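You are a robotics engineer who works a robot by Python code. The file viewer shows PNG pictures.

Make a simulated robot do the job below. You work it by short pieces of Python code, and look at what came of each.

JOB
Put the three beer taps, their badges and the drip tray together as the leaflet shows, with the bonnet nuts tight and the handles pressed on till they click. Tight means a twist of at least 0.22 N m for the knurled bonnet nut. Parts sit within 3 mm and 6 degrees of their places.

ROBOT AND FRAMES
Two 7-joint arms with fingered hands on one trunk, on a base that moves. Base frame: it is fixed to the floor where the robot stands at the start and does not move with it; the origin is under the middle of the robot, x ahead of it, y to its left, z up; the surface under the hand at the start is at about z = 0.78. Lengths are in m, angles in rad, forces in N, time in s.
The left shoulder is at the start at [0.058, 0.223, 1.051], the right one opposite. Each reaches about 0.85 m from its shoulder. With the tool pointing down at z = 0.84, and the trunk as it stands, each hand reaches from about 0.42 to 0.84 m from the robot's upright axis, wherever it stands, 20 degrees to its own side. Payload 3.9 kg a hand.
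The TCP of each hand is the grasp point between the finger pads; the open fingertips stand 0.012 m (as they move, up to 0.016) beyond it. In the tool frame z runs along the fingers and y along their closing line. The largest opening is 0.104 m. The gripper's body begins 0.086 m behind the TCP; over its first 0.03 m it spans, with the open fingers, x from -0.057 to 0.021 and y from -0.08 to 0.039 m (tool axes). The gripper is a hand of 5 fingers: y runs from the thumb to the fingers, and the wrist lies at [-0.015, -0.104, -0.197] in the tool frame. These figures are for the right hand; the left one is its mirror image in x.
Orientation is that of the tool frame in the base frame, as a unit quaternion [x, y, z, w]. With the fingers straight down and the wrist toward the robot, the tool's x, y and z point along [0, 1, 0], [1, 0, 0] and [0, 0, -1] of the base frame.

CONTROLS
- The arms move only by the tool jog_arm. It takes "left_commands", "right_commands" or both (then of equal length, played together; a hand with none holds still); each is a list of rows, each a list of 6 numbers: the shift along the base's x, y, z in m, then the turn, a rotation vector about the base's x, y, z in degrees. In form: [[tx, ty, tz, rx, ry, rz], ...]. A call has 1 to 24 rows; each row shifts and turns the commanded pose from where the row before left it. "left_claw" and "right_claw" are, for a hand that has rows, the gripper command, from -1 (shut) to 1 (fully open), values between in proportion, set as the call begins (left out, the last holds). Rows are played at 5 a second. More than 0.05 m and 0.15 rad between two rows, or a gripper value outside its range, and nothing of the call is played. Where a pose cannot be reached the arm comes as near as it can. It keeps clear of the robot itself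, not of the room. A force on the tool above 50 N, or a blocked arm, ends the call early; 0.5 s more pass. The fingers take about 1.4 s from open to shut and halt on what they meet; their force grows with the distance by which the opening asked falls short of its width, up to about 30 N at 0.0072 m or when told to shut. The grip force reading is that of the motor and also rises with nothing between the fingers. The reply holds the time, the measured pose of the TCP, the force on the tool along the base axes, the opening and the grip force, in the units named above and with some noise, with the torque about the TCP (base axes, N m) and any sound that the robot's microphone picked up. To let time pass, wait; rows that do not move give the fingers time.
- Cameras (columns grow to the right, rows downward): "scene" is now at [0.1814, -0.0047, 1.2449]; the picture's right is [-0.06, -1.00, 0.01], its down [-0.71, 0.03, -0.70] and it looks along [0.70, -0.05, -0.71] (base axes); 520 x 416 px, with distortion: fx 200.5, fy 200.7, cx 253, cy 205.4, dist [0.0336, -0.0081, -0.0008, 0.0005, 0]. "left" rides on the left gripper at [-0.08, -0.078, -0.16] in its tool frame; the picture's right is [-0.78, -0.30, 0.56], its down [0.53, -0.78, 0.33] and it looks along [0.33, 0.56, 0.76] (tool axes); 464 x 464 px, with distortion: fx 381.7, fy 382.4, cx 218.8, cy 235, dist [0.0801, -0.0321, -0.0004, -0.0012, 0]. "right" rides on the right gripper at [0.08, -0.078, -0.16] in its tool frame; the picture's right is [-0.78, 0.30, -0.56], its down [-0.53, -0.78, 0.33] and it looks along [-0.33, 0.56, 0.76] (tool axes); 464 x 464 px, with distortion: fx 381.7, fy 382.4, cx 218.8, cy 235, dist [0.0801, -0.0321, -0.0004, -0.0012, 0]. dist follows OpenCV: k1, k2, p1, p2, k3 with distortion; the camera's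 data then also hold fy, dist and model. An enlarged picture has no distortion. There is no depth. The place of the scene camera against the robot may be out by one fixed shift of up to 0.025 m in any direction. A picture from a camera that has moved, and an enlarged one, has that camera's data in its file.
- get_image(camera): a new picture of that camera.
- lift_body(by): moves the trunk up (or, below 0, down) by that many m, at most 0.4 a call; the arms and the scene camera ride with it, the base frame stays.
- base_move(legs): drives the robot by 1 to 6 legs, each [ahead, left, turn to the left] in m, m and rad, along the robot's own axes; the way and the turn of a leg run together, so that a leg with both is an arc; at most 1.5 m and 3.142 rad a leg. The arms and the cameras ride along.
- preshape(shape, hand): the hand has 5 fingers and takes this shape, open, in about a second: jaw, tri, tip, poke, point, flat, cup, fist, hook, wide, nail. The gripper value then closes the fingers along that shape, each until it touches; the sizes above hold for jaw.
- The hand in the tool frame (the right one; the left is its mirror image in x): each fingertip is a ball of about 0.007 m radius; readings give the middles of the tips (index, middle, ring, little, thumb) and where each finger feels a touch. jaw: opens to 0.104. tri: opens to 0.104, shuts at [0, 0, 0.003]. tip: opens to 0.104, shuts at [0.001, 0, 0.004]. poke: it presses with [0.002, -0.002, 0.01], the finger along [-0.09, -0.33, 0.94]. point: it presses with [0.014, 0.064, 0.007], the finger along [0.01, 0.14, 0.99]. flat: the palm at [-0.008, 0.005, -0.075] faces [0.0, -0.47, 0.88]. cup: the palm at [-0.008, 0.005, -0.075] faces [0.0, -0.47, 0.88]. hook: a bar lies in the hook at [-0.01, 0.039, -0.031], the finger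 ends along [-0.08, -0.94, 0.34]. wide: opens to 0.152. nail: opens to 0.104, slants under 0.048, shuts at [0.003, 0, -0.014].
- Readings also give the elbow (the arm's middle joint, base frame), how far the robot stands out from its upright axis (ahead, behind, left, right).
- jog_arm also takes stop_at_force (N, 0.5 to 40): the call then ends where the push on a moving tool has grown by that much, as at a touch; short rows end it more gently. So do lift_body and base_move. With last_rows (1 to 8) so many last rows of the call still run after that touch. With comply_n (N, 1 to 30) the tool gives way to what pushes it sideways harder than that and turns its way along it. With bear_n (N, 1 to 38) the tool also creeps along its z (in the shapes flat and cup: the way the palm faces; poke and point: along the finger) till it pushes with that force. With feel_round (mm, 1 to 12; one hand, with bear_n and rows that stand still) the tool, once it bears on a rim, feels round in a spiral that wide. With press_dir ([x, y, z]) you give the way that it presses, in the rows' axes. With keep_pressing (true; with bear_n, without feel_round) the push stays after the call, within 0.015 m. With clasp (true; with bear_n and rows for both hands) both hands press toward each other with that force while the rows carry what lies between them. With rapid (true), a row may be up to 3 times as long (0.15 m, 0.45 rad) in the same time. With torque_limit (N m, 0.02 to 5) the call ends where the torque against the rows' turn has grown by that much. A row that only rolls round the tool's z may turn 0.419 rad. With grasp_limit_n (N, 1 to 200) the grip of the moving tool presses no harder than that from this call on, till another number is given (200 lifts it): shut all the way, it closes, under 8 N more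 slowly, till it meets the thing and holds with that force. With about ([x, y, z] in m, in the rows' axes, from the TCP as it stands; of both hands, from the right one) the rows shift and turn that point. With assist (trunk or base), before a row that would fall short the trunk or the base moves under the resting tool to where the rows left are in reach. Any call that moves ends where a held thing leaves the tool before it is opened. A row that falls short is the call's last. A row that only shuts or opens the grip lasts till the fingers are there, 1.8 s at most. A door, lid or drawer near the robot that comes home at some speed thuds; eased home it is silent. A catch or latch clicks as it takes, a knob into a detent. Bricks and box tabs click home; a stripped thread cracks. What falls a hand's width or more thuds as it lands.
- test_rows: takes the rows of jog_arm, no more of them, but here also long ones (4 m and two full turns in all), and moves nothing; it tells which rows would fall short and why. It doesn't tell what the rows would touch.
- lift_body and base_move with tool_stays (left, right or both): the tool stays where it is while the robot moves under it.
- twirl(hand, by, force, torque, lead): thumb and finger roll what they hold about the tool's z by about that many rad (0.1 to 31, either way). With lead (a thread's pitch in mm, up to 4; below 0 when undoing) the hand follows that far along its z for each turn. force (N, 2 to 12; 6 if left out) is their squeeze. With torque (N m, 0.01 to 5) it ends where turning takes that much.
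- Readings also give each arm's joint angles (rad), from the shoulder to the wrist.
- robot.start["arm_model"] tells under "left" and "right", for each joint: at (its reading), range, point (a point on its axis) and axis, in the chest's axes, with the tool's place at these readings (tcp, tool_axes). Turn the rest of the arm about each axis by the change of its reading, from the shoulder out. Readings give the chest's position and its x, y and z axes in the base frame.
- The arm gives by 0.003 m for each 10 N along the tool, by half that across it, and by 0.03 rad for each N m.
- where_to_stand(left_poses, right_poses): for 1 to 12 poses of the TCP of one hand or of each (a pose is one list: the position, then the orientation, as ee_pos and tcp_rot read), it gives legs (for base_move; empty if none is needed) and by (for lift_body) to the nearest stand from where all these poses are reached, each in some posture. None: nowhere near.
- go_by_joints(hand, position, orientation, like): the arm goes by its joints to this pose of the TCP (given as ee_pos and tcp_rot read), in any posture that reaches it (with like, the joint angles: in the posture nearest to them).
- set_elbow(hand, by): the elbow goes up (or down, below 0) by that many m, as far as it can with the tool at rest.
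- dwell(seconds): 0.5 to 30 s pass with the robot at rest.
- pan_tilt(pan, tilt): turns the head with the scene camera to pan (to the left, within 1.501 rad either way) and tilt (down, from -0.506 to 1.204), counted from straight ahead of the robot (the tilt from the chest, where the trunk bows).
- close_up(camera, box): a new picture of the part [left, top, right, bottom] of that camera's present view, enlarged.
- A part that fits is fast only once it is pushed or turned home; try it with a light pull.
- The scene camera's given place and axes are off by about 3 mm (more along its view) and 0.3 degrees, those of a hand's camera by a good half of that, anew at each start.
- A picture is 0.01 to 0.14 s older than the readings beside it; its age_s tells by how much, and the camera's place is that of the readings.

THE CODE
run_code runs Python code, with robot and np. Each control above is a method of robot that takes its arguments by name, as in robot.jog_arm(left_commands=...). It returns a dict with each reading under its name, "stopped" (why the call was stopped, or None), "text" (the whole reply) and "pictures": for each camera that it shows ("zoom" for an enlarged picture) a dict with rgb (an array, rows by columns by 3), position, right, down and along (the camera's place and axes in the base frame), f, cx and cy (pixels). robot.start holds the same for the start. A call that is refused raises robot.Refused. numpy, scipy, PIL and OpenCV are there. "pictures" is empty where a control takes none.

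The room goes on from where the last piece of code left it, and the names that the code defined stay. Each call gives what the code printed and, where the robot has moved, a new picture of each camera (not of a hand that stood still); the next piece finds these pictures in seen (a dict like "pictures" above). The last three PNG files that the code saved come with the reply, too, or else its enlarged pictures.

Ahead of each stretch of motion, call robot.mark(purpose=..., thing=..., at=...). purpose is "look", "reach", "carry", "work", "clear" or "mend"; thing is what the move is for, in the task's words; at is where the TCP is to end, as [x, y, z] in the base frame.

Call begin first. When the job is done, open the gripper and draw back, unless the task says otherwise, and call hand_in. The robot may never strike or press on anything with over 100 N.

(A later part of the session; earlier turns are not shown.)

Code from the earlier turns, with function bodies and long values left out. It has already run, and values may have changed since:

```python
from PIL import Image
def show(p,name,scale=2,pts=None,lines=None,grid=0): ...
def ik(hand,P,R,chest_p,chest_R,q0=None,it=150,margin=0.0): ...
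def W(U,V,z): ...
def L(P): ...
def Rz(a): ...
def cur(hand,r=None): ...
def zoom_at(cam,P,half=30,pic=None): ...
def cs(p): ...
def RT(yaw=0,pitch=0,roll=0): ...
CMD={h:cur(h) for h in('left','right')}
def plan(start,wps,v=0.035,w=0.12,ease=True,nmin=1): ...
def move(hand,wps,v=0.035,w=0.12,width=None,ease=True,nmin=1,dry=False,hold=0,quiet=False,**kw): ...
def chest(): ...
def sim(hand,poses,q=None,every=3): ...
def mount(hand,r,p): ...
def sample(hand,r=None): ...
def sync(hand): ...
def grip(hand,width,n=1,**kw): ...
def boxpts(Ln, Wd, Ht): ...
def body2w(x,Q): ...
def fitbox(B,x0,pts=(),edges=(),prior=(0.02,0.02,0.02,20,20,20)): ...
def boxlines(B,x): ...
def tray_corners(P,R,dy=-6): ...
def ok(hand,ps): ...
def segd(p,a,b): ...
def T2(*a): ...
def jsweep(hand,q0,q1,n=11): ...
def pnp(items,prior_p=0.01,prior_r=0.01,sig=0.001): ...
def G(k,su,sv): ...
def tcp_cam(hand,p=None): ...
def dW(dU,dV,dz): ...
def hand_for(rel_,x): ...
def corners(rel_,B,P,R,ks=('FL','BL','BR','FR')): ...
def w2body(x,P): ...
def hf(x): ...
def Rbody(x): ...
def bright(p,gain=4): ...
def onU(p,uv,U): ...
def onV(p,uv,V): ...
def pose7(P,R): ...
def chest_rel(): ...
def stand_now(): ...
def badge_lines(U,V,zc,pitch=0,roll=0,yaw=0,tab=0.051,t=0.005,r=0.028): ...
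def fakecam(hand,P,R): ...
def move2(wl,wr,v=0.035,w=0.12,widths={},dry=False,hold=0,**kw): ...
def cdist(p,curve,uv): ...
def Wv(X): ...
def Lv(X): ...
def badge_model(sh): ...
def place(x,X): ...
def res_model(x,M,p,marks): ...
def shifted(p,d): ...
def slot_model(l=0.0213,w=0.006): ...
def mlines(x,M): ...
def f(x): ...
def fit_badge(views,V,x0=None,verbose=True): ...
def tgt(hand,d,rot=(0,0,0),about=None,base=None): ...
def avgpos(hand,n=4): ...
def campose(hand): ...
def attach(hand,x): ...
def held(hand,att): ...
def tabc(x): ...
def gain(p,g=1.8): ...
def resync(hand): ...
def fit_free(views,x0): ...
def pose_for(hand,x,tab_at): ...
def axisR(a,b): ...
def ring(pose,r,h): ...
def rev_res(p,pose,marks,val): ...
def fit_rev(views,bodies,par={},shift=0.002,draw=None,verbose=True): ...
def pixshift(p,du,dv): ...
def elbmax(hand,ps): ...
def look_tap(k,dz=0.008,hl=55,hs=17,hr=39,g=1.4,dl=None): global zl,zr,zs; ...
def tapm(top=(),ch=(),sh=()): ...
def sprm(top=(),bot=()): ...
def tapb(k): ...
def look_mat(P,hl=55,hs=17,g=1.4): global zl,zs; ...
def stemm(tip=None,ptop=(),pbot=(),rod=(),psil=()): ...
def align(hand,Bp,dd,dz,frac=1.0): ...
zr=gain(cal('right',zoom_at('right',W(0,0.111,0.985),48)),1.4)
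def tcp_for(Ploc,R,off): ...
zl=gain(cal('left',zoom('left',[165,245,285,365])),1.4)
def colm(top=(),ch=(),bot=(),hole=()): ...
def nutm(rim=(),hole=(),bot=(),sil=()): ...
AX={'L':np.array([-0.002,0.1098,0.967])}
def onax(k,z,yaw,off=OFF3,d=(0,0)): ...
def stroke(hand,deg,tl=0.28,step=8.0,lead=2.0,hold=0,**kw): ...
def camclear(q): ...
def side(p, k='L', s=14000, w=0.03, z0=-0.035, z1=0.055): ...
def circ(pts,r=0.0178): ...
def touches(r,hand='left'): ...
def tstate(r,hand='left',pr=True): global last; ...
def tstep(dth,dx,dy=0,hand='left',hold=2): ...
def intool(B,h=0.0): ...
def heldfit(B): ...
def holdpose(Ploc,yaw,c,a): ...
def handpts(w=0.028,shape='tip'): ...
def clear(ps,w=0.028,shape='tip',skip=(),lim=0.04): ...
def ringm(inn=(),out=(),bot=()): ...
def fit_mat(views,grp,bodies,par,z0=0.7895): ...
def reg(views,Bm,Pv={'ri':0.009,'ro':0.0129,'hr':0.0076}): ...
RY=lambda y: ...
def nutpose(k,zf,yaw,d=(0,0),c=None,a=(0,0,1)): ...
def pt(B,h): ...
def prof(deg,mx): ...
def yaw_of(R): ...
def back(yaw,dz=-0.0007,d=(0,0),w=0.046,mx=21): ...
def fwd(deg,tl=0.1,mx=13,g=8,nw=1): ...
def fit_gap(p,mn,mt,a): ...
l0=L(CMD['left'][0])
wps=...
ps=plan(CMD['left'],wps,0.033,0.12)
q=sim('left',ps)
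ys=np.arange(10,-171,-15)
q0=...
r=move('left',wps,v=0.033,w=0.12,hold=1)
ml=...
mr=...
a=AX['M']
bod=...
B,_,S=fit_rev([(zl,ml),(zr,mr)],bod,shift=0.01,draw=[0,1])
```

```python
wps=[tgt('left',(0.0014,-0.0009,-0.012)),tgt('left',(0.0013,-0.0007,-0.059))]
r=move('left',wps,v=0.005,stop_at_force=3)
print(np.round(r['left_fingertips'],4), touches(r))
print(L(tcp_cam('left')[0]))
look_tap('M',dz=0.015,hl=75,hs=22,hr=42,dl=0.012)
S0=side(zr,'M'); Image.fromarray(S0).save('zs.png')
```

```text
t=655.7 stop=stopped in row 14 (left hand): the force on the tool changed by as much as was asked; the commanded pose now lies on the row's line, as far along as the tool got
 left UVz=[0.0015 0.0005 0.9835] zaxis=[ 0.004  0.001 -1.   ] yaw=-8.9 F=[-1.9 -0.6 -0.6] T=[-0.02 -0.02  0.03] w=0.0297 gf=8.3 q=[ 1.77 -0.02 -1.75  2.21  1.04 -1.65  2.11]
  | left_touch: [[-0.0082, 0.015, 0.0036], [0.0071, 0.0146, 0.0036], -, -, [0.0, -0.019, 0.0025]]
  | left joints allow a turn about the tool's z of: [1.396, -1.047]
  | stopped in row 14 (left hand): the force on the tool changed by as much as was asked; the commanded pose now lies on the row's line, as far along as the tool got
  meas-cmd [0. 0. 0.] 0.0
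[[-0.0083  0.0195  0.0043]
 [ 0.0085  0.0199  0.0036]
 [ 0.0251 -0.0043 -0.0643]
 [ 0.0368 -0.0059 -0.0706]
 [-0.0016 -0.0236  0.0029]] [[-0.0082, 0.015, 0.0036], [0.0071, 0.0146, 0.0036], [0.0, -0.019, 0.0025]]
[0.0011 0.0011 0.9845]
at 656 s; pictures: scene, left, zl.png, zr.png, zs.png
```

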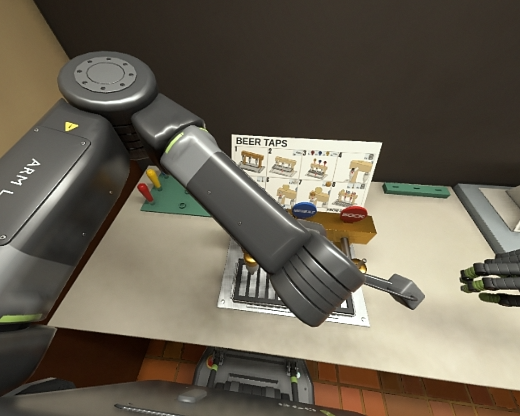

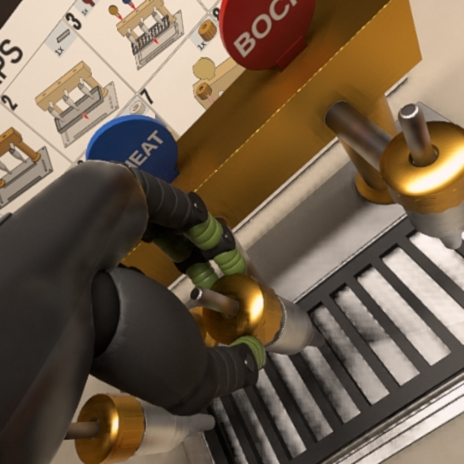

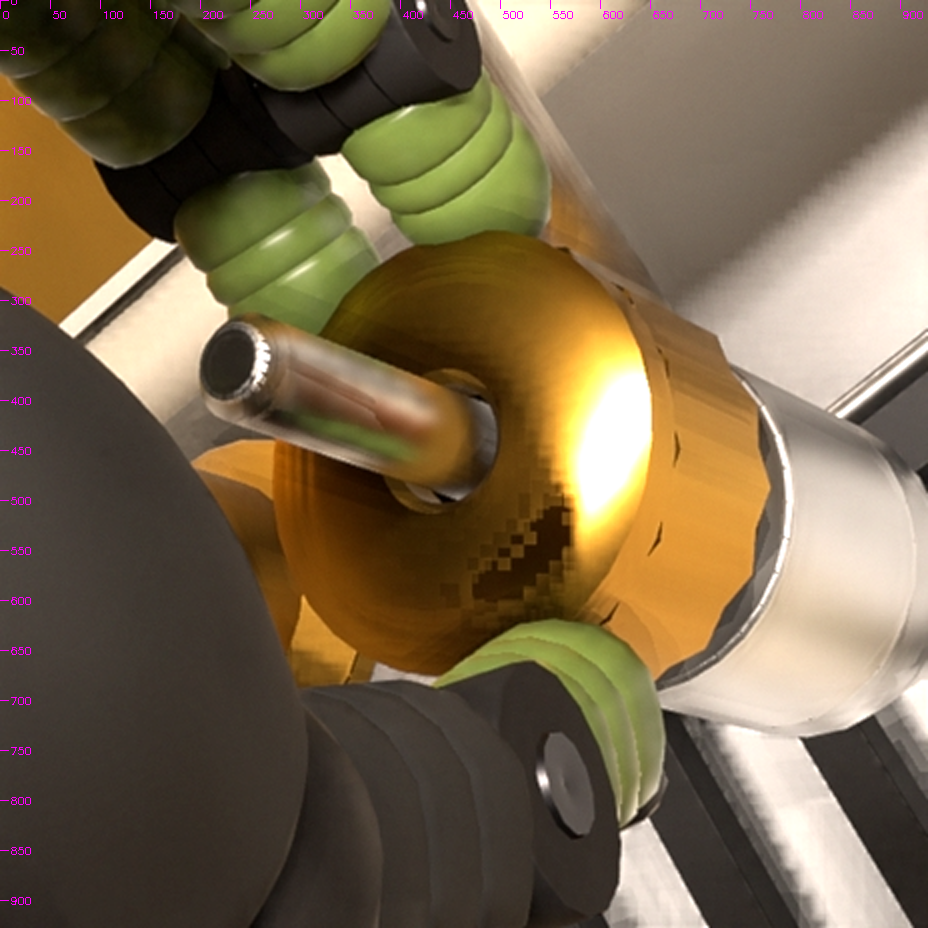

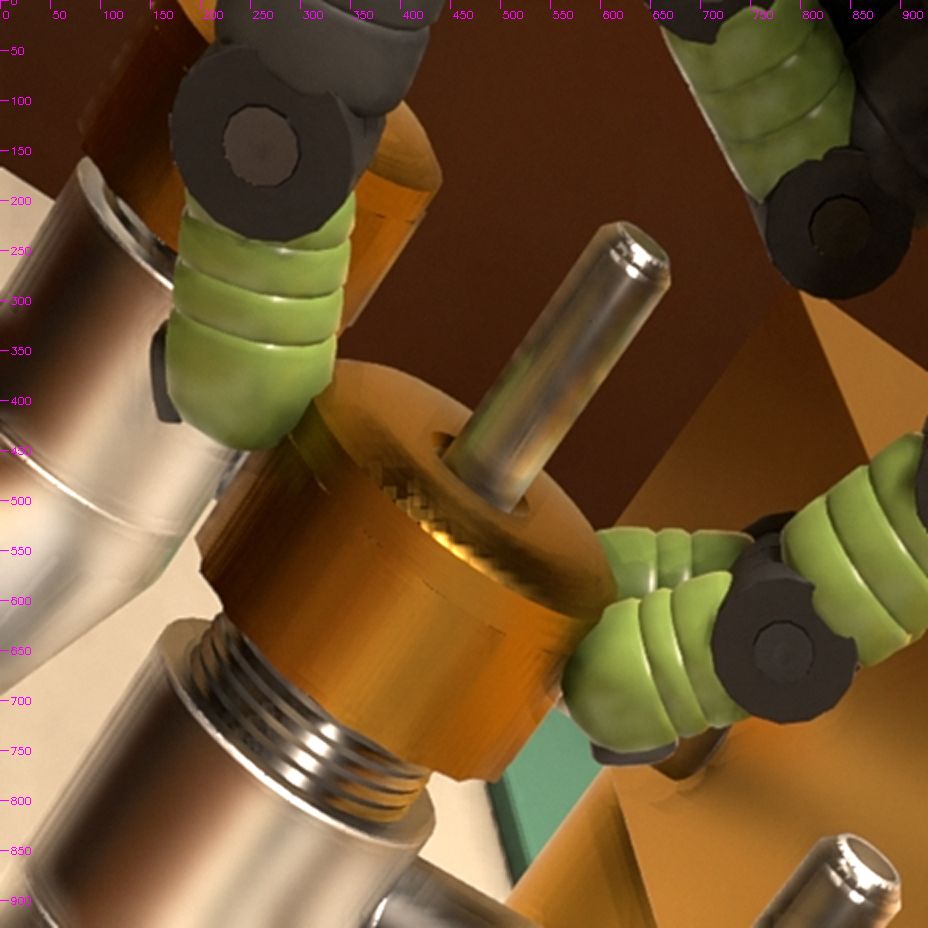

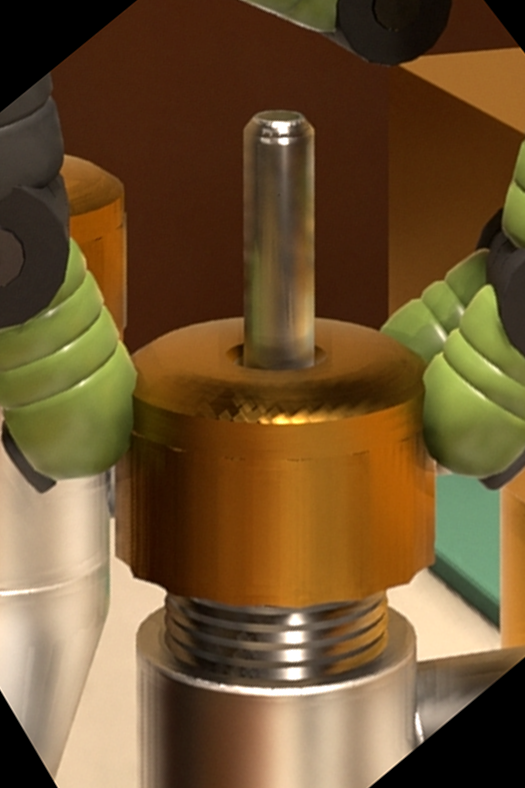

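```python
robot.mark(purpose='work',thing='screw the bonnet nut onto the middle tap',at=[float(x) for x in W(AX['M'][0],AX['M'][1],0.978)])
ab=CMD['left'][1]@np.array([-0.001,-0.0012,0])
r=stroke('left',134,tl=0.12,step=8.0,lead=0,bear_n=3,about=[float(x) for x in ab])
CMD['left']=cur('left',r); st=tstate(r); turned=134
resync('left'); lc=L(CMD['left'][0]); print(lc)
if not r['stopped']:
    r=back(-2,dz=0.9795-lc[2],d=(-0.001-lc[0],0.0002-lc[1]))
    print(L(tcp_cam('left')[0]), touches(r))
look_tap('M',dz=0.015,hl=75,hs=22,hr=42,dl=0.012)
S1=side(zr,'M'); Image.fromarray(np.hstack([S0,S1])).save('zs.png')
```

```text
t=659.7 stop=None
 left UVz=[ 0.0001 -0.002   0.9825] zaxis=[-0.005 -0.004 -1.   ] yaw=-142.7 F=[0.8 0.7 3.5] T=[-0.01  0.01  0.06] w=0.0284 gf=8.3 q=[ 1.57  0.2  -1.61  1.73  2.11 -1.18 -1.09]
  | left_touch: [[-0.0079, 0.0164, 0.0037], [0.0074, 0.0156, 0.0037], -, -, [0.0001, -0.0189, 0.0026]]
  | left joints allow a turn about the tool's z of: [2.269, -3.491]
t659.7 Taxis 0.061 Tz 0.06 F [-0.1 -1.  -3.5] Fi [-0.1 -1.  -3.5] c [-0.9 -0.5] tips x [-9.3  8.5 -1.6] y [ 20.9  19.9 -23.6] w 0.0284 gf 8.3 err [0. 0. 0.] n3 
[-0.0002 -0.002   0.983 ]
t=663.7 stop=None
 left UVz=[-0.0012  0.0006  0.9761] zaxis=[-0.004 -0.001 -1.   ] yaw=-2.0 F=[ 0.  -0.7 -0.1] T=[-0.01  0.05  0.01] w=0.0455 gf=0.2 q=[ 1.61 -0.04 -1.67  2.18  1.   -1.85  2.14]
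  | left joints allow a turn about the tool's z of: [4.887, -1.047]
[-0.0008  0.0012  0.9785] []
at 664 s; pictures: scene, left, zl.png, zr.png, zs.png
```

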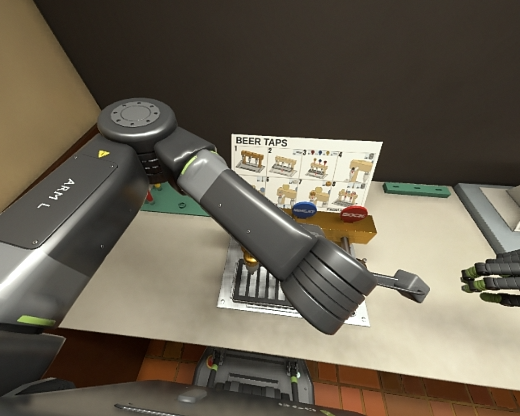

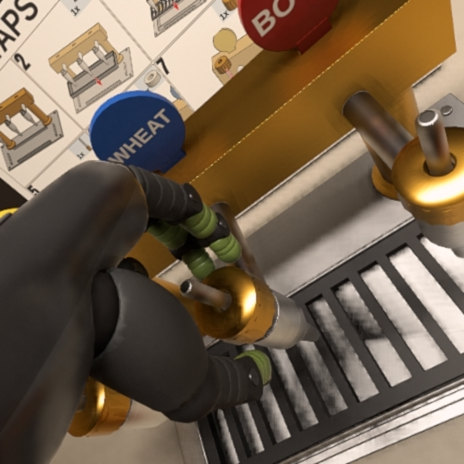

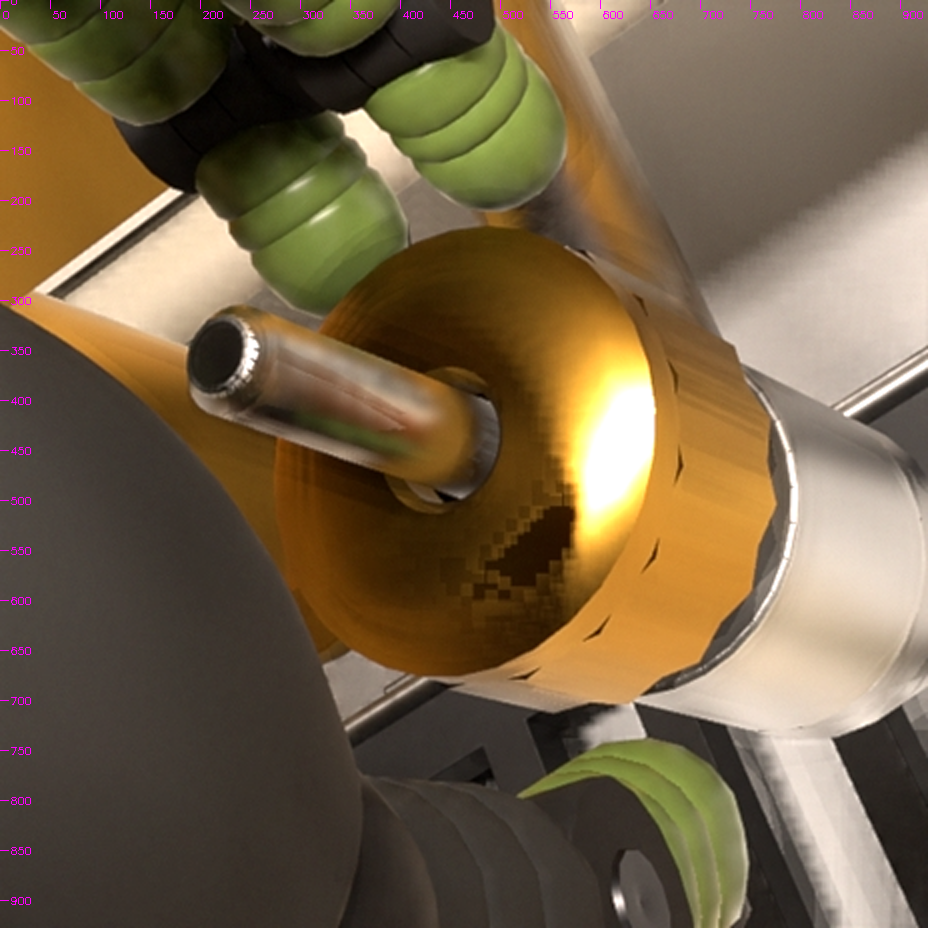

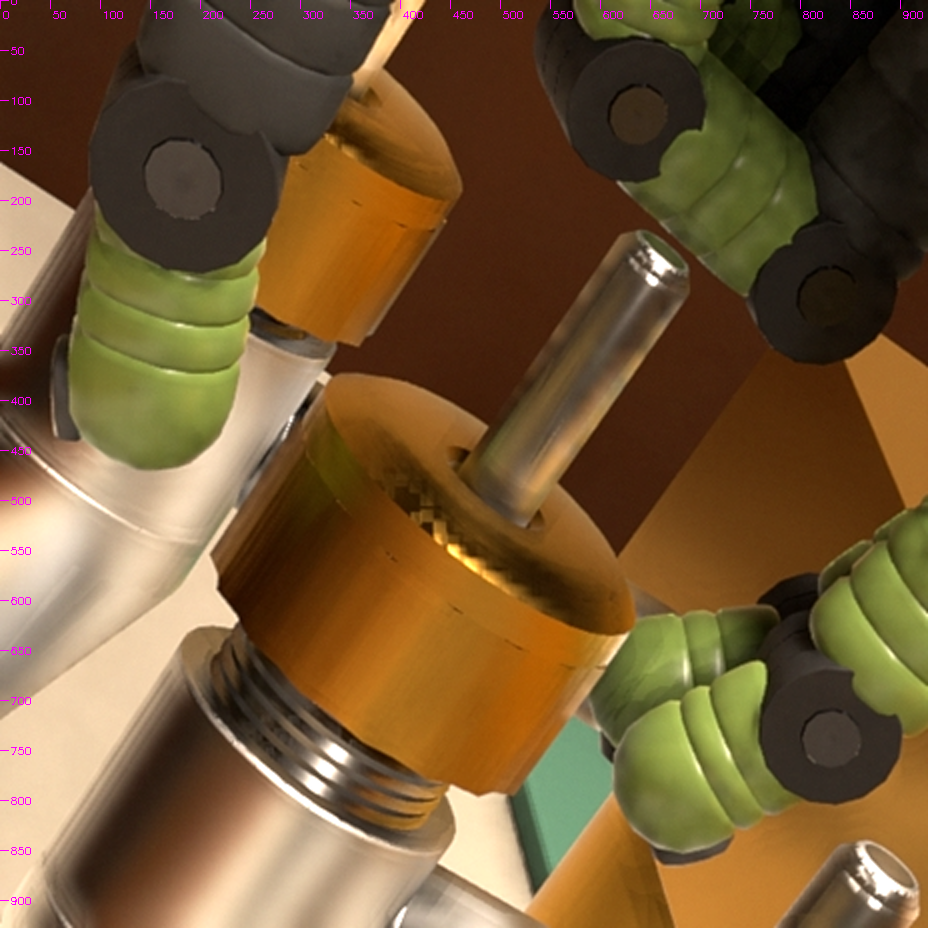

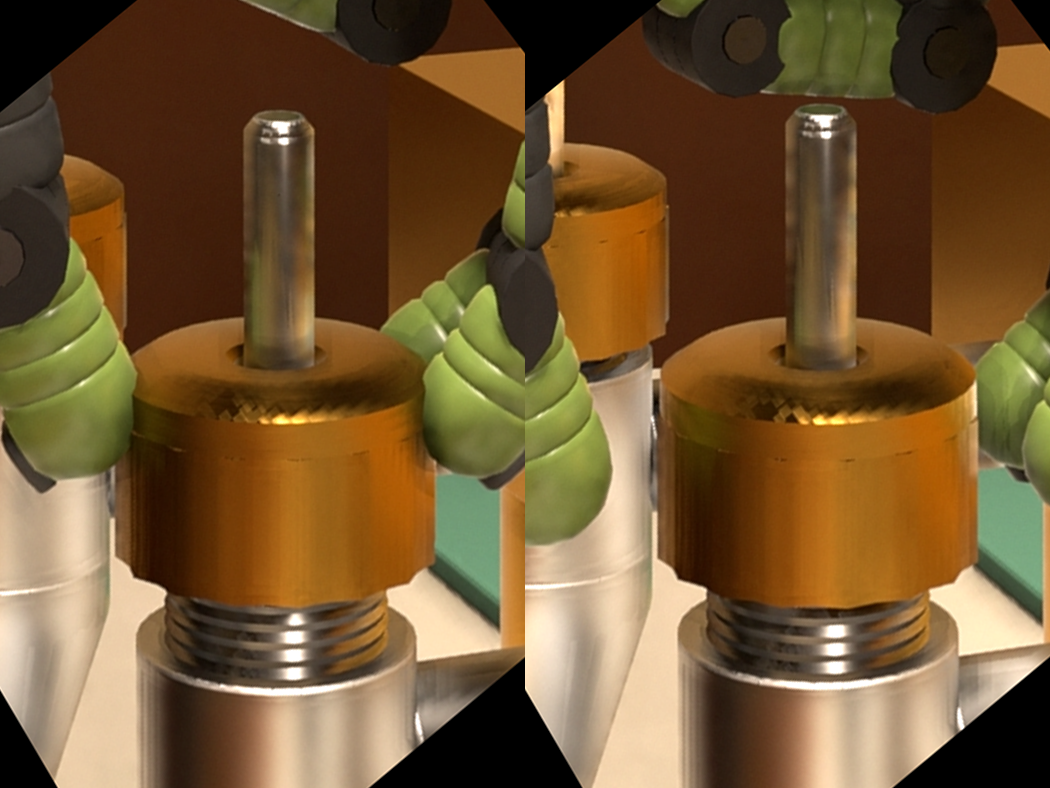

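```python
for i in range(5):
    r=fwd(140)
    if r['stopped'] or np.linalg.norm(r['left_ft_force'])>8: break
    turned+=140
    r=back(-2,dz=-0.0005)
    if r['stopped']: break
print(turned,L(tcp_cam('left')[0]), touches(r))
look_tap('M',dz=0.015,hl=75,hs=22,hr=42,dl=0.012)
S2=side(zr,'M'); Image.fromarray(np.hstack([S1,S2])).save('zs.png')
```

```text
t=667.6 stop=None
 left UVz=[-0.0012 -0.0002  0.9764] zaxis=[-0.004 -0.002 -1.   ] yaw=-142.0 F=[ 1.2 -3.1 -0.1] T=[-0.03 -0.05  0.02] w=0.0280 gf=8.4 q=[ 1.53  0.21 -1.59  1.74  2.07 -1.19 -1.06]
  | left_touch: [[-0.0068, 0.016, 0.0039], [0.0072, 0.0154, 0.0038], -, -, [0.0002, -0.0175, 0.0023]]
  | left joints allow a turn about the tool's z of: [2.443, -3.491]
t667.6 Taxis 0.020 Tz 0.02 F [3.2 1.  0.1] Fi [3.2 1.  0.1] c [-0.7 -0.3] tips x [-9.   9.   1.3] y [ 20.8  20.7 -23.6] w 0.0280 gf 8.4 err [0.2 0.4 3.1] n3 
t=672.1 stop=None
 left UVz=[-0.0016  0.0011  0.978 ] zaxis=[-0.004 -0.001 -1.   ] yaw=-1.6 F=[-0.9  0.   0.2] T=[ 0.02 -0.    0.03] w=0.0444 gf=0.1 q=[ 1.58 -0.04 -1.66  2.17  0.98 -1.86  2.13]
  | left joints allow a turn about the tool's z of: [4.887, -1.047]
t=675.7 stop=None
 left UVz=[0.     0.0008 0.976 ] zaxis=[-0.003 -0.001 -1.   ] yaw=-141.7 F=[ 0.5 -2.5  0.7] T=[-0.02 -0.01  0.06] w=0.0272 gf=8.7 q=[ 1.55  0.21 -1.6   1.74  2.08 -1.18 -1.06]
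  | left_touch: [[-0.0065, 0.0157, 0.004], [0.0077, 0.0158, 0.0039], -, -, [0.0012, -0.0187, 0.0034]]
  | left joints allow a turn about the tool's z of: [2.443, -3.491]
t675.7 Taxis 0.062 Tz 0.06 F [ 2.2  1.2 -0.7] Fi [ 2.2  1.2 -0.7] c [ 0.7 -0.7] tips x [-9.3  9.4  0.6] y [ 19.7  21.1 -23.8] w 0.0272 gf 8.7 err [ 0.1 -1.2  3. ] n3 
t=679.4 stop=None
 left UVz=[-0.0018  0.0001  0.9775] zaxis=[-0.002 -0.001 -1.   ] yaw=-1.6 F=[-0.5  0.7 -0.5] T=[-0.01  0.02  0.  ] w=0.0447 gf=0.1 q=[ 1.58 -0.04 -1.67  2.17  0.97 -1.87  2.13]
  | left joints allow a turn about the tool's z of: [4.887, -1.047]
t=683.4 stop=None
 left UVz=[-0.0006 -0.0008  0.9761] zaxis=[ 0.  0. -1.] yaw=-142.0 F=[ 1.3 -3.  -1.2] T=[0.01 0.01 0.02] w=0.0296 gf=8.1 q=[ 1.54  0.21 -1.6   1.75  2.07 -1.18 -1.06]
  | left_touch: [[-0.0057, 0.0164, 0.0042], [0.0076, 0.0162, 0.0044], -, -, [0.0, -0.0173, 0.0035]]
  | left joints allow a turn about the tool's z of: [2.443, -3.491]
t683.4 Taxis 0.020 Tz 0.02 F [3.2 0.8 1.2] Fi [3.2 0.8 1.2] c [0.8 0. ] tips x [-9.1  8.2 -0.8] y [ 20.3  20.7 -24.7] w 0.0296 gf 8.1 err [1.  0.3 2.4] n3 
t=687.0 stop=None
 left UVz=[-0.0009  0.0008  0.9752] zaxis=[-0.006  0.    -1.   ] yaw=-1.5 F=[0.3 0.6 0.5] T=[0.01 0.01 0.02] w=0.0467 gf=0.1 q=[ 1.58 -0.04 -1.67  2.17  0.97 -1.86  2.13]
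  | left joints allow a turn about the tool's z of: [4.887, -1.047]
t=690.8 stop=None
 left UVz=[0.0007 0.0005 0.9747] zaxis=[-0.002 -0.003 -1.   ] yaw=-142.0 F=[ 1.7 -1.8  0.7] T=[-0.01 -0.03  0.02] w=0.0311 gf=7.8 q=[ 1.54  0.21 -1.6   1.74  2.07 -1.18 -1.06]
  | left_touch: [[-0.0069, 0.0168, 0.0029], [0.0075, 0.0177, 0.0043], -, -, [0.0002, -0.0183, 0.0029]]
  | left joints allow a turn about the tool's z of: [2.443, -3.491]
t690.8 Taxis 0.019 Tz 0.02 F [ 2.5 -0.2 -0.7] Fi [ 2.5 -0.2 -0.7] c [1.1 0.4] tips x [-8.5  8.9 -0.4] y [ 22.3  21.1 -22.8] w 0.0311 gf 7.8 err [ 0.8 -1.6  3.3] n3 
t=694.3 stop=None
 left UVz=[-0.0009 -0.0001  0.9744] zaxis=[-0.006  0.    -1.   ] yaw=-1.7 F=[-0.3 -0.4 -0.7] T=[-0.02 -0.03  0.  ] w=0.0458 gf=0.0 q=[ 1.57 -0.04 -1.66  2.17  0.96 -1.87  2.12]
  | left joints allow a turn about the tool's z of: [4.887, -1.047]
t=698.4 stop=None
 left UVz=[-0.0013 -0.0013  0.9754] zaxis=[-0.002  0.001 -1.   ] yaw=-142.0 F=[ 2.1 -2.1  0.1] T=[-0.06 -0.03  0.03] w=0.0278 gf=7.5 q=[ 1.52  0.21 -1.6   1.74  2.06 -1.18 -1.07]
  | left_touch: [[-0.0066, 0.0157, 0.0029], [0.0066, 0.0165, 0.004], -, -, [0.0004, -0.0183, 0.0025]]
  | left joints allow a turn about the tool's z of: [2.443, -3.316]
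t698.4 Taxis 0.031 Tz 0.03 F [ 3.  -0.4 -0.1] Fi [ 3.  -0.4 -0.1] c [ 1.  -0.4] tips x [-9.6  9.1  0.5] y [ 21.4  20.6 -23. ] w 0.0278 gf 7.5 err [1.  1.1 2.1] n3 
t=702.1 stop=None
 left UVz=[-0.0007  0.0008  0.9748] zaxis=[-0.004  0.002 -1.   ] yaw=-1.6 F=[-0.8 -0.1 -0.4] T=[ 0.01 -0.    0.  ] w=0.0461 gf=0.0 q=[ 1.59 -0.05 -1.68  2.17  0.98 -1.85  2.14]
  | left joints allow a turn about the tool's z of: [4.887, -1.047]
834 [-0.001  -0.001   0.9764] []
at 702 s; pictures: scene, zl.png, zr.png, zs.png
```

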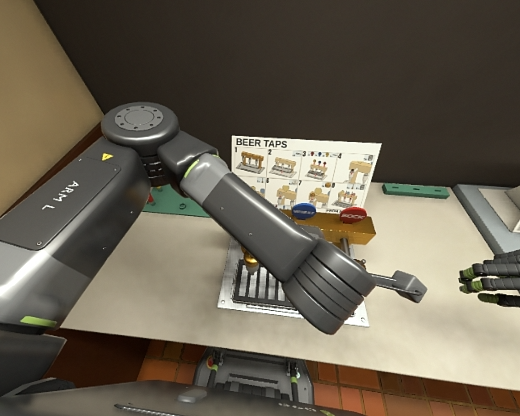

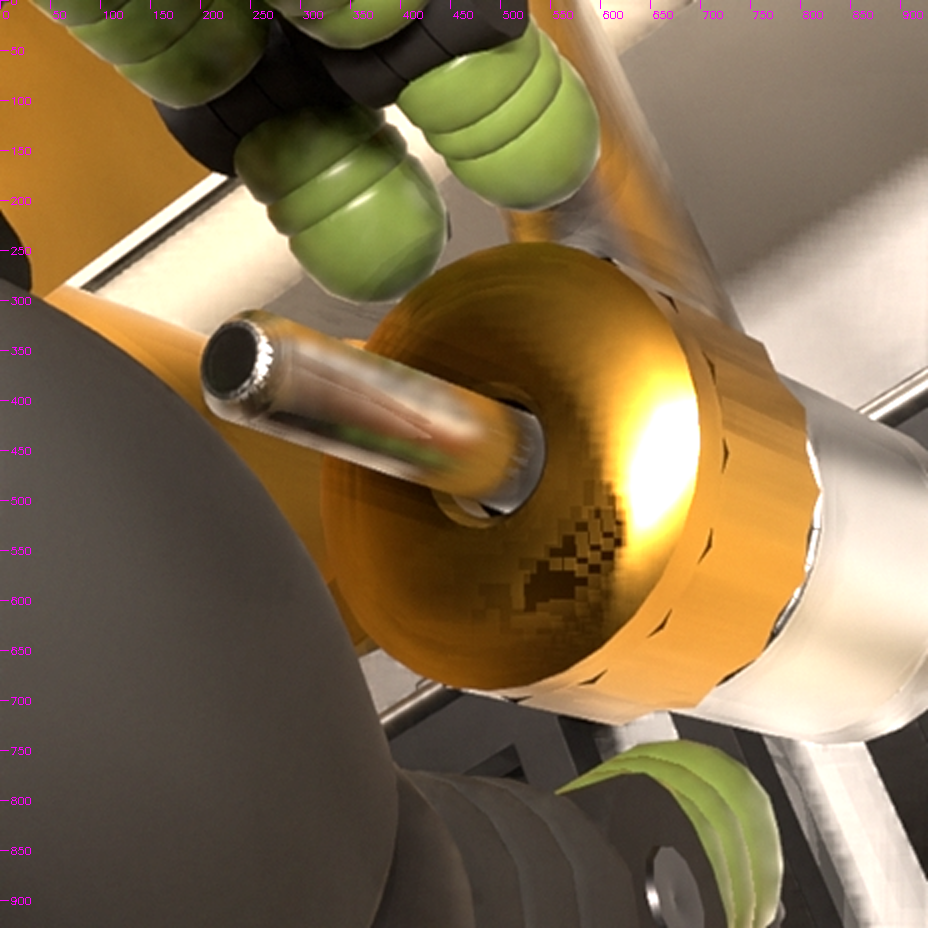

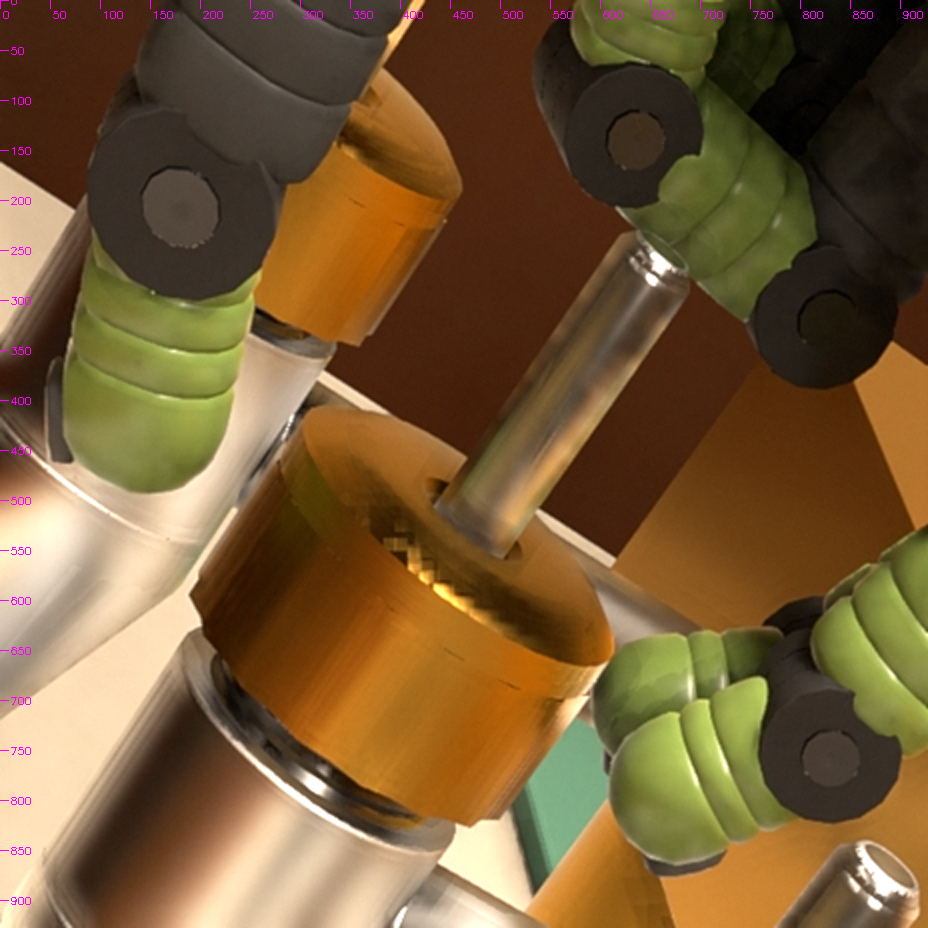

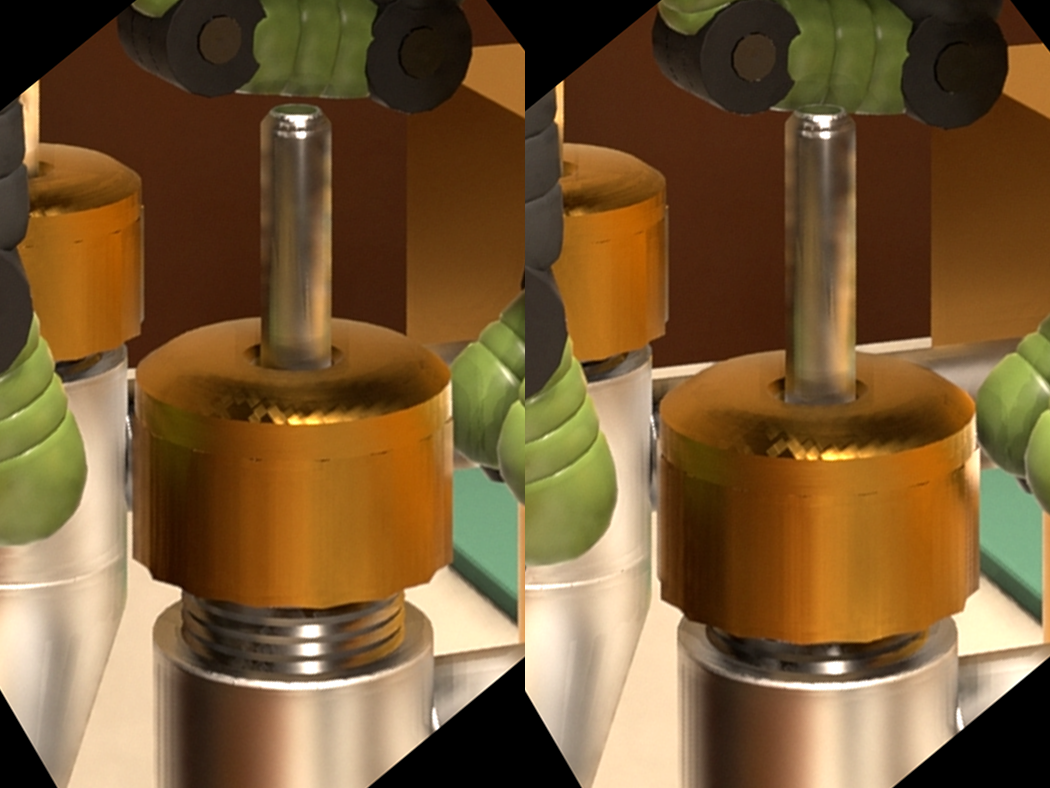

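```python
mn=nutm(hole=[(430,480),(428,492),(450,522),(490,553),(515,563),(523,555)],bot=[(190,595),(205,633),(245,690),(300,740),(368,789),(425,818),(470,826),(500,818)],sil=[(195,585),(280,455),(505,810),(580,710)])
mt=tapm(sh=[(184,645),(188,680),(215,725),(265,778),(320,818),(380,846),(425,853),(450,843)])
x=fit_gap(zr,mn,mt,AX['M'])
```

```text
axis [ 0.0022 -0.0015  0.9628] foot below mouth 5.83 mm, gap 5.97 mm rms 1.3
at 702 s; pictures: none, as the robot has not moved
```

```python
r=fwd(146)
if not r['stopped']:
    turned+=146
    r=back(6,dz=-0.0008)
    r=fwd(152,tl=0.1,mx=7.0)
print(turned,yaw_of(cur('left')[1]),L(tcp_cam('left')[0]), touches(r))
look_tap('M',dz=0.015,hl=75,hs=22,hr=42,dl=0.012)
S3=side(zr,'M'); Image.fromarray(np.hstack([S2,S3])).save('zs.png')
```

```text
t=706.1 stop=None
 left UVz=[ 0.0003 -0.      0.9754] zaxis=[ 0.  0. -1.] yaw=-148.0 F=[ 0.6  1.1 -0.3] T=[ 0.03 -0.02  0.  ] w=0.0286 gf=8.1 q=[ 1.54  0.18 -1.6   1.7   2.1  -1.24 -1.17]
  | left_touch: [[-0.007, 0.0168, 0.0038], [0.0077, 0.0168, 0.0026], -, -, [0.0012, -0.0178, 0.0034]]
  | left joints allow a turn about the tool's z of: [2.269, -3.491]
t706.1 Taxis -0.000 Tz -0.00 F [-0.7 -1.1  0.3] Fi [-0.7 -1.1  0.3] c [0.4 0.4] tips x [-9.4  8.4  0.1] y [ 21.6  22.1 -22.9] w 0.0286 gf 8.1 err [ 0.9 -1.   1.6] n3 
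t=710.0 stop=None
 left UVz=[-0.0022 -0.0001  0.975 ] zaxis=[-0.008  0.003 -1.   ] yaw=6.3 F=[ 0.3 -0.2 -0.8] T=[0.   0.02 0.01] w=0.0455 gf=0.0 q=[ 1.57 -0.09 -1.66  2.13  1.02 -1.93  2.25]
  | left joints allow a turn about the tool's z of: [4.887, -0.873]
t=715.5 stop=stopped in row 22 (left hand): the torque grew by the amount asked; the commanded pose is now the measured one
 left UVz=[0.0001 0.0004 0.9736] zaxis=[ 0.001  0.002 -1.   ] yaw=-129.0 F=[0.1 0.1 0. ] T=[-0.05  0.02  0.12] w=0.0298 gf=8.0 q=[ 1.59  0.27 -1.65  1.84  2.   -1.01 -0.83]
  | left_touch: [[-0.0077, 0.0169, 0.0036], [0.0075, 0.017, 0.0049], -, -, [-0.0001, -0.0165, 0.003]]
  | left joints allow a turn about the tool's z of: [2.618, -3.142]
  | stopped in row 22 (left hand): the torque grew by the amount asked; the commanded pose is now the measured one
t715.5 Taxis 0.120 Tz 0.12 F [ 0.  -0.1  0. ] Fi [ 0.  -0.1  0. ] c [0. 1.] tips x [-8.3  8.9 -0.5] y [ 21.8  22.4 -22.8] w 0.0298 gf 8.0 err [0. 0. 0.] n3 stopped in row 22 (left hand): the torque grew by the amount asked; the commanded pose is now the measured one
980 -129.01389064373163 [-0.0008  0.0003  0.976 ] [[-0.0077, 0.0169, 0.0036], [0.0075, 0.017, 0.0049], [-0.0001, -0.0165, 0.003]]
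at 715 s; pictures: scene, left, zl.png, zr.png, zs.png
```

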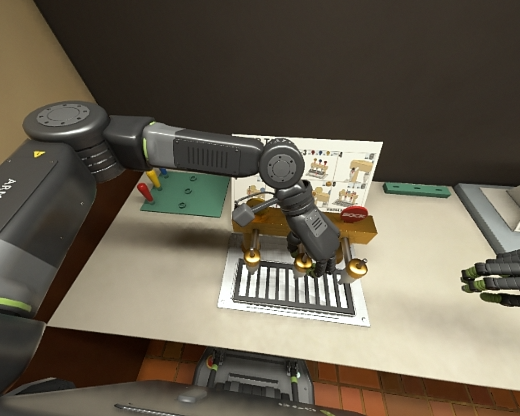

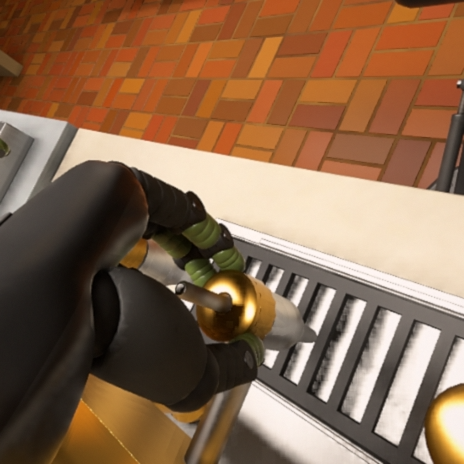

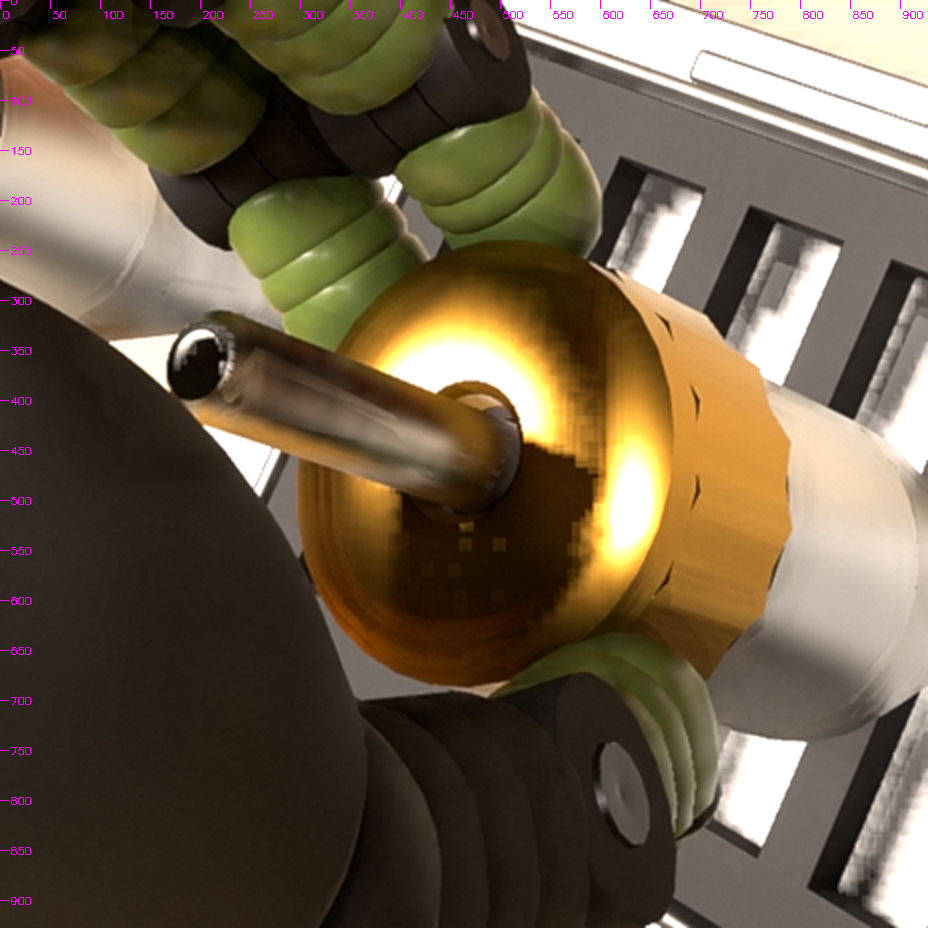

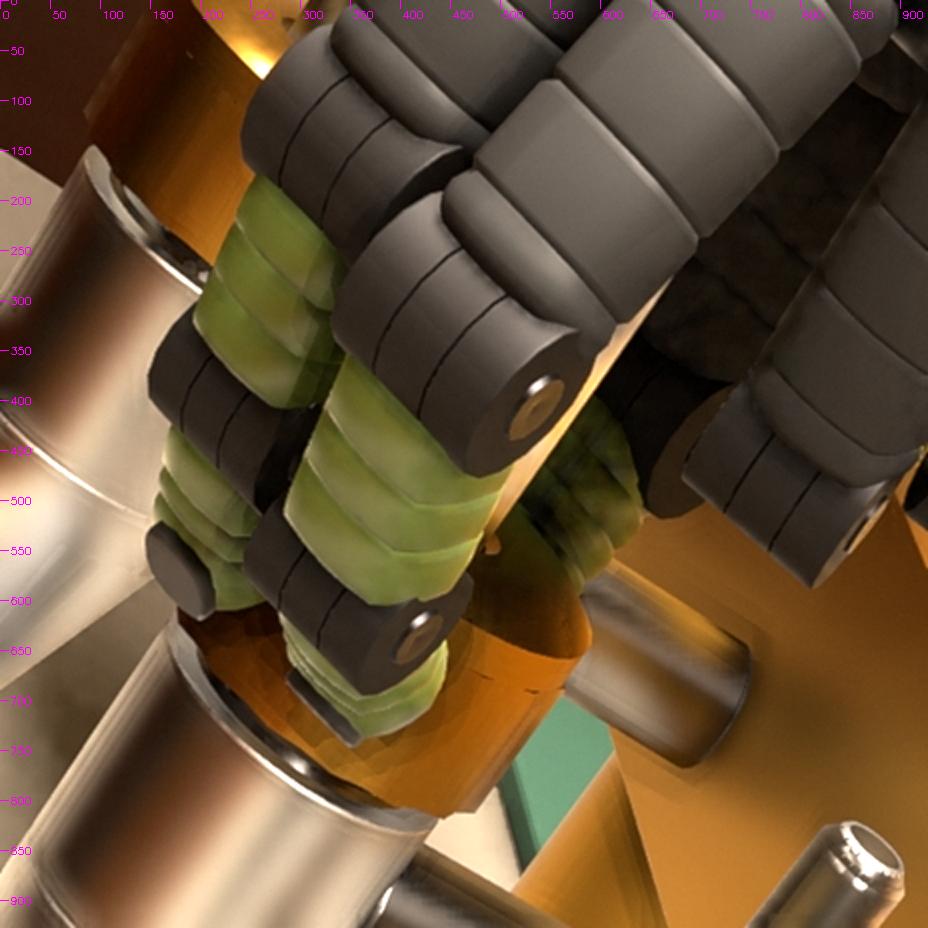

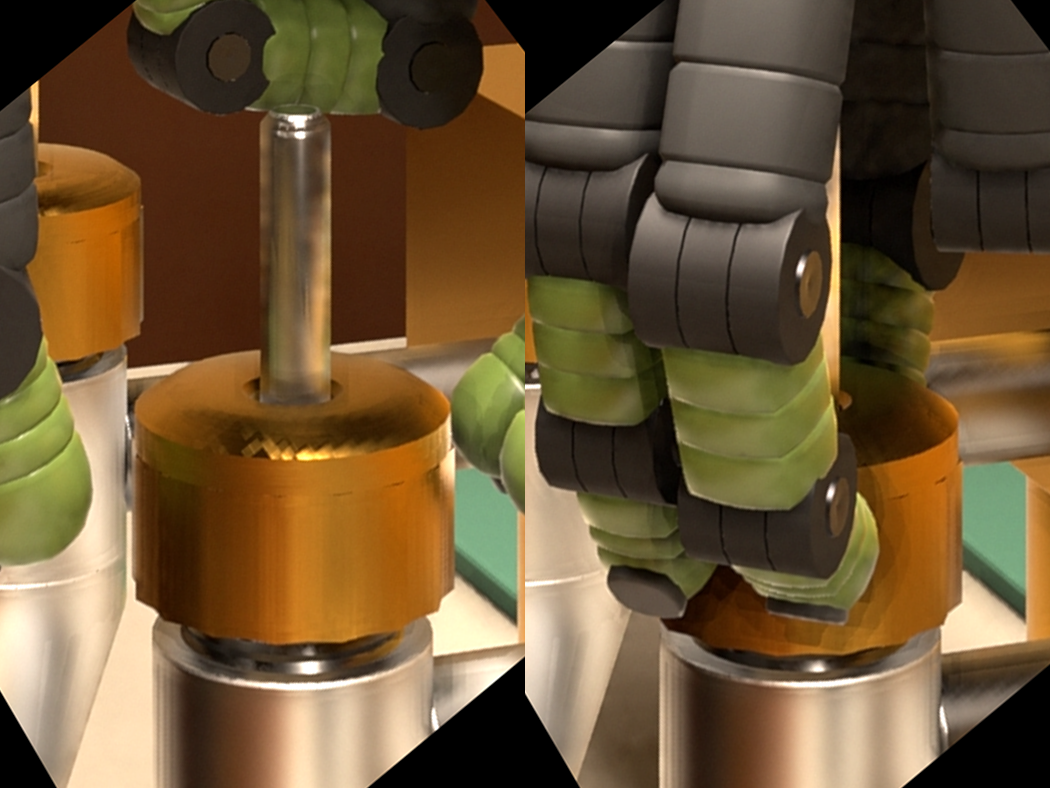

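```python
robot.mark(purpose='work',thing='tighten the bonnet nut of the middle tap',at=[float(x) for x in CMD['left'][0]])
r=grip('left',0.0,n=1,grasp_limit_n=22); s0=tstate(r)
if s0['n']==3 and np.linalg.norm(s0['F'])<7:
    r=stroke('left',13,tl=0.27,step=1.9,lead=0,hold=3); s1=tstate(r)
```

```text
t=716.1 stop=None
 left UVz=[0.     0.0008 0.9735] zaxis=[ 0.001  0.002 -1.   ] yaw=-129.0 F=[0.2 1.  0. ] T=[-0.02 -0.04  0.07] w=0.0283 gf=21.9 q=[ 1.59  0.27 -1.65  1.84  2.   -1.01 -0.83]
  | left_mean force: [0.64, 0.75, 0.26]
  | left_touch: [[-0.007, 0.0166, 0.004], [0.0076, 0.0166, 0.0025], -, -, [-0.0012, -0.0167, 0.0035]]
  | right_mean force: [0.18, -0.07, 0.19]
  | left joints allow a turn about the tool's z of: [2.618, -3.142]
t716.1 Taxis 0.070 Tz 0.07 F [ 0.2 -1.  -0.3] Fi [-0.4 -0.9  0. ] c [0.4 0.6] tips x [-9.7 10.3  0.2] y [ 21.3  20.9 -22.2] w 0.0283 gf 21.9 err [-0.3 -0.3  0.1] n3 
t=719.7 stop=None
 left UVz=[0.0005 0.0001 0.9735] zaxis=[-0.001  0.005 -1.   ] yaw=-141.7 F=[ 3.1  0.8 -0.6] T=[-0.03 -0.02  0.26] w=0.0263 gf=22.2 q=[ 1.55  0.21 -1.61  1.74  2.07 -1.18 -1.06]
  | left_mean force: [1.96, 1.13, -0.06]
  | left_touch: [[-0.0071, 0.0171, 0.0033], [0.0067, 0.0171, 0.0043], -, -, [-0.0005, -0.017, 0.0031]]
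  | right_mean force: [0.1, 0.16, -0.29]
  | left joints allow a turn about the tool's z of: [2.443, -3.491]
t719.7 Taxis 0.260 Tz 0.26 F [ 0.6 -2.2  0.1] Fi [ 1.3 -2.9  0.6] c [-0.2  0.7] tips x [-9.7  8.6 -1.3] y [ 21.3  21.4 -21.8] w 0.0263 gf 22.2 err [ 0.6 -0.1  0.1] n3
at 720 s; pictures: scene, left
```

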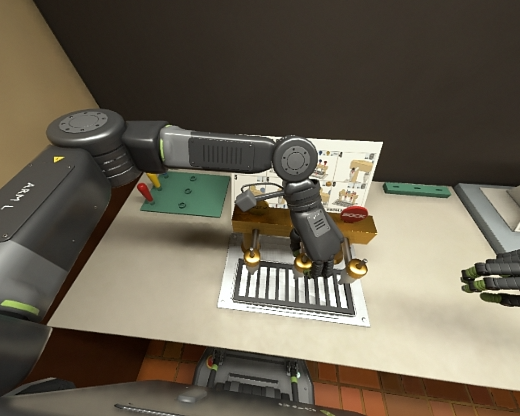

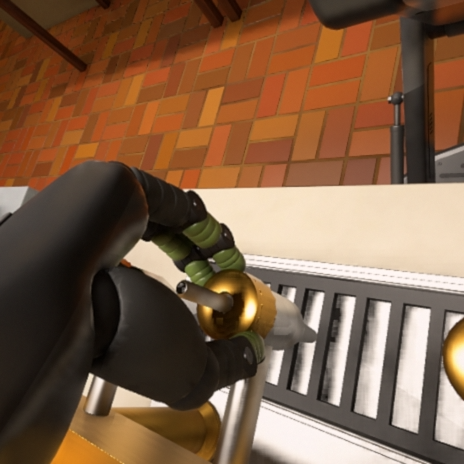

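```python
r=stroke('left',4,tl=0.16,step=2.0,lead=0,hold=2); s1=tstate(r)
zs=gain(cs(zoom_at('scene',W(0.315,0.518,0.84),40)),1.3); show(zs,'zs.png',2,grid=50)
```

```text
t=720.6 stop=None
 left UVz=[0.0005 0.0002 0.9735] zaxis=[ 0.001 -0.003 -1.   ] yaw=-145.6 F=[1.3 1.5 0. ] T=[-0.01  0.01  0.33] w=0.0263 gf=21.8 q=[ 1.55  0.19 -1.61  1.71  2.1  -1.21 -1.14]
  | left_mean force: [0.54, 0.72, -0.05]
  | left_touch: [[-0.0062, 0.0175, 0.0036], [0.0066, 0.0173, 0.0039], -, -, [-0.0009, -0.017, 0.0029]]
  | right_mean force: [-0.02, -0.11, -0.01]
  | left joints allow a turn about the tool's z of: [2.269, -3.491]
t720.6 Taxis 0.331 Tz 0.33 F [-0.2 -0.9  0. ] Fi [-0.5 -2.  -0. ] c [-0.1  0.8] tips x [-9.7  8.6 -1.3] y [ 21.3  21.4 -21.8] w 0.0263 gf 21.8 err [ 0.5 -0.2  0.1] n3
at 721 s; pictures: scene, left, zs.png
```

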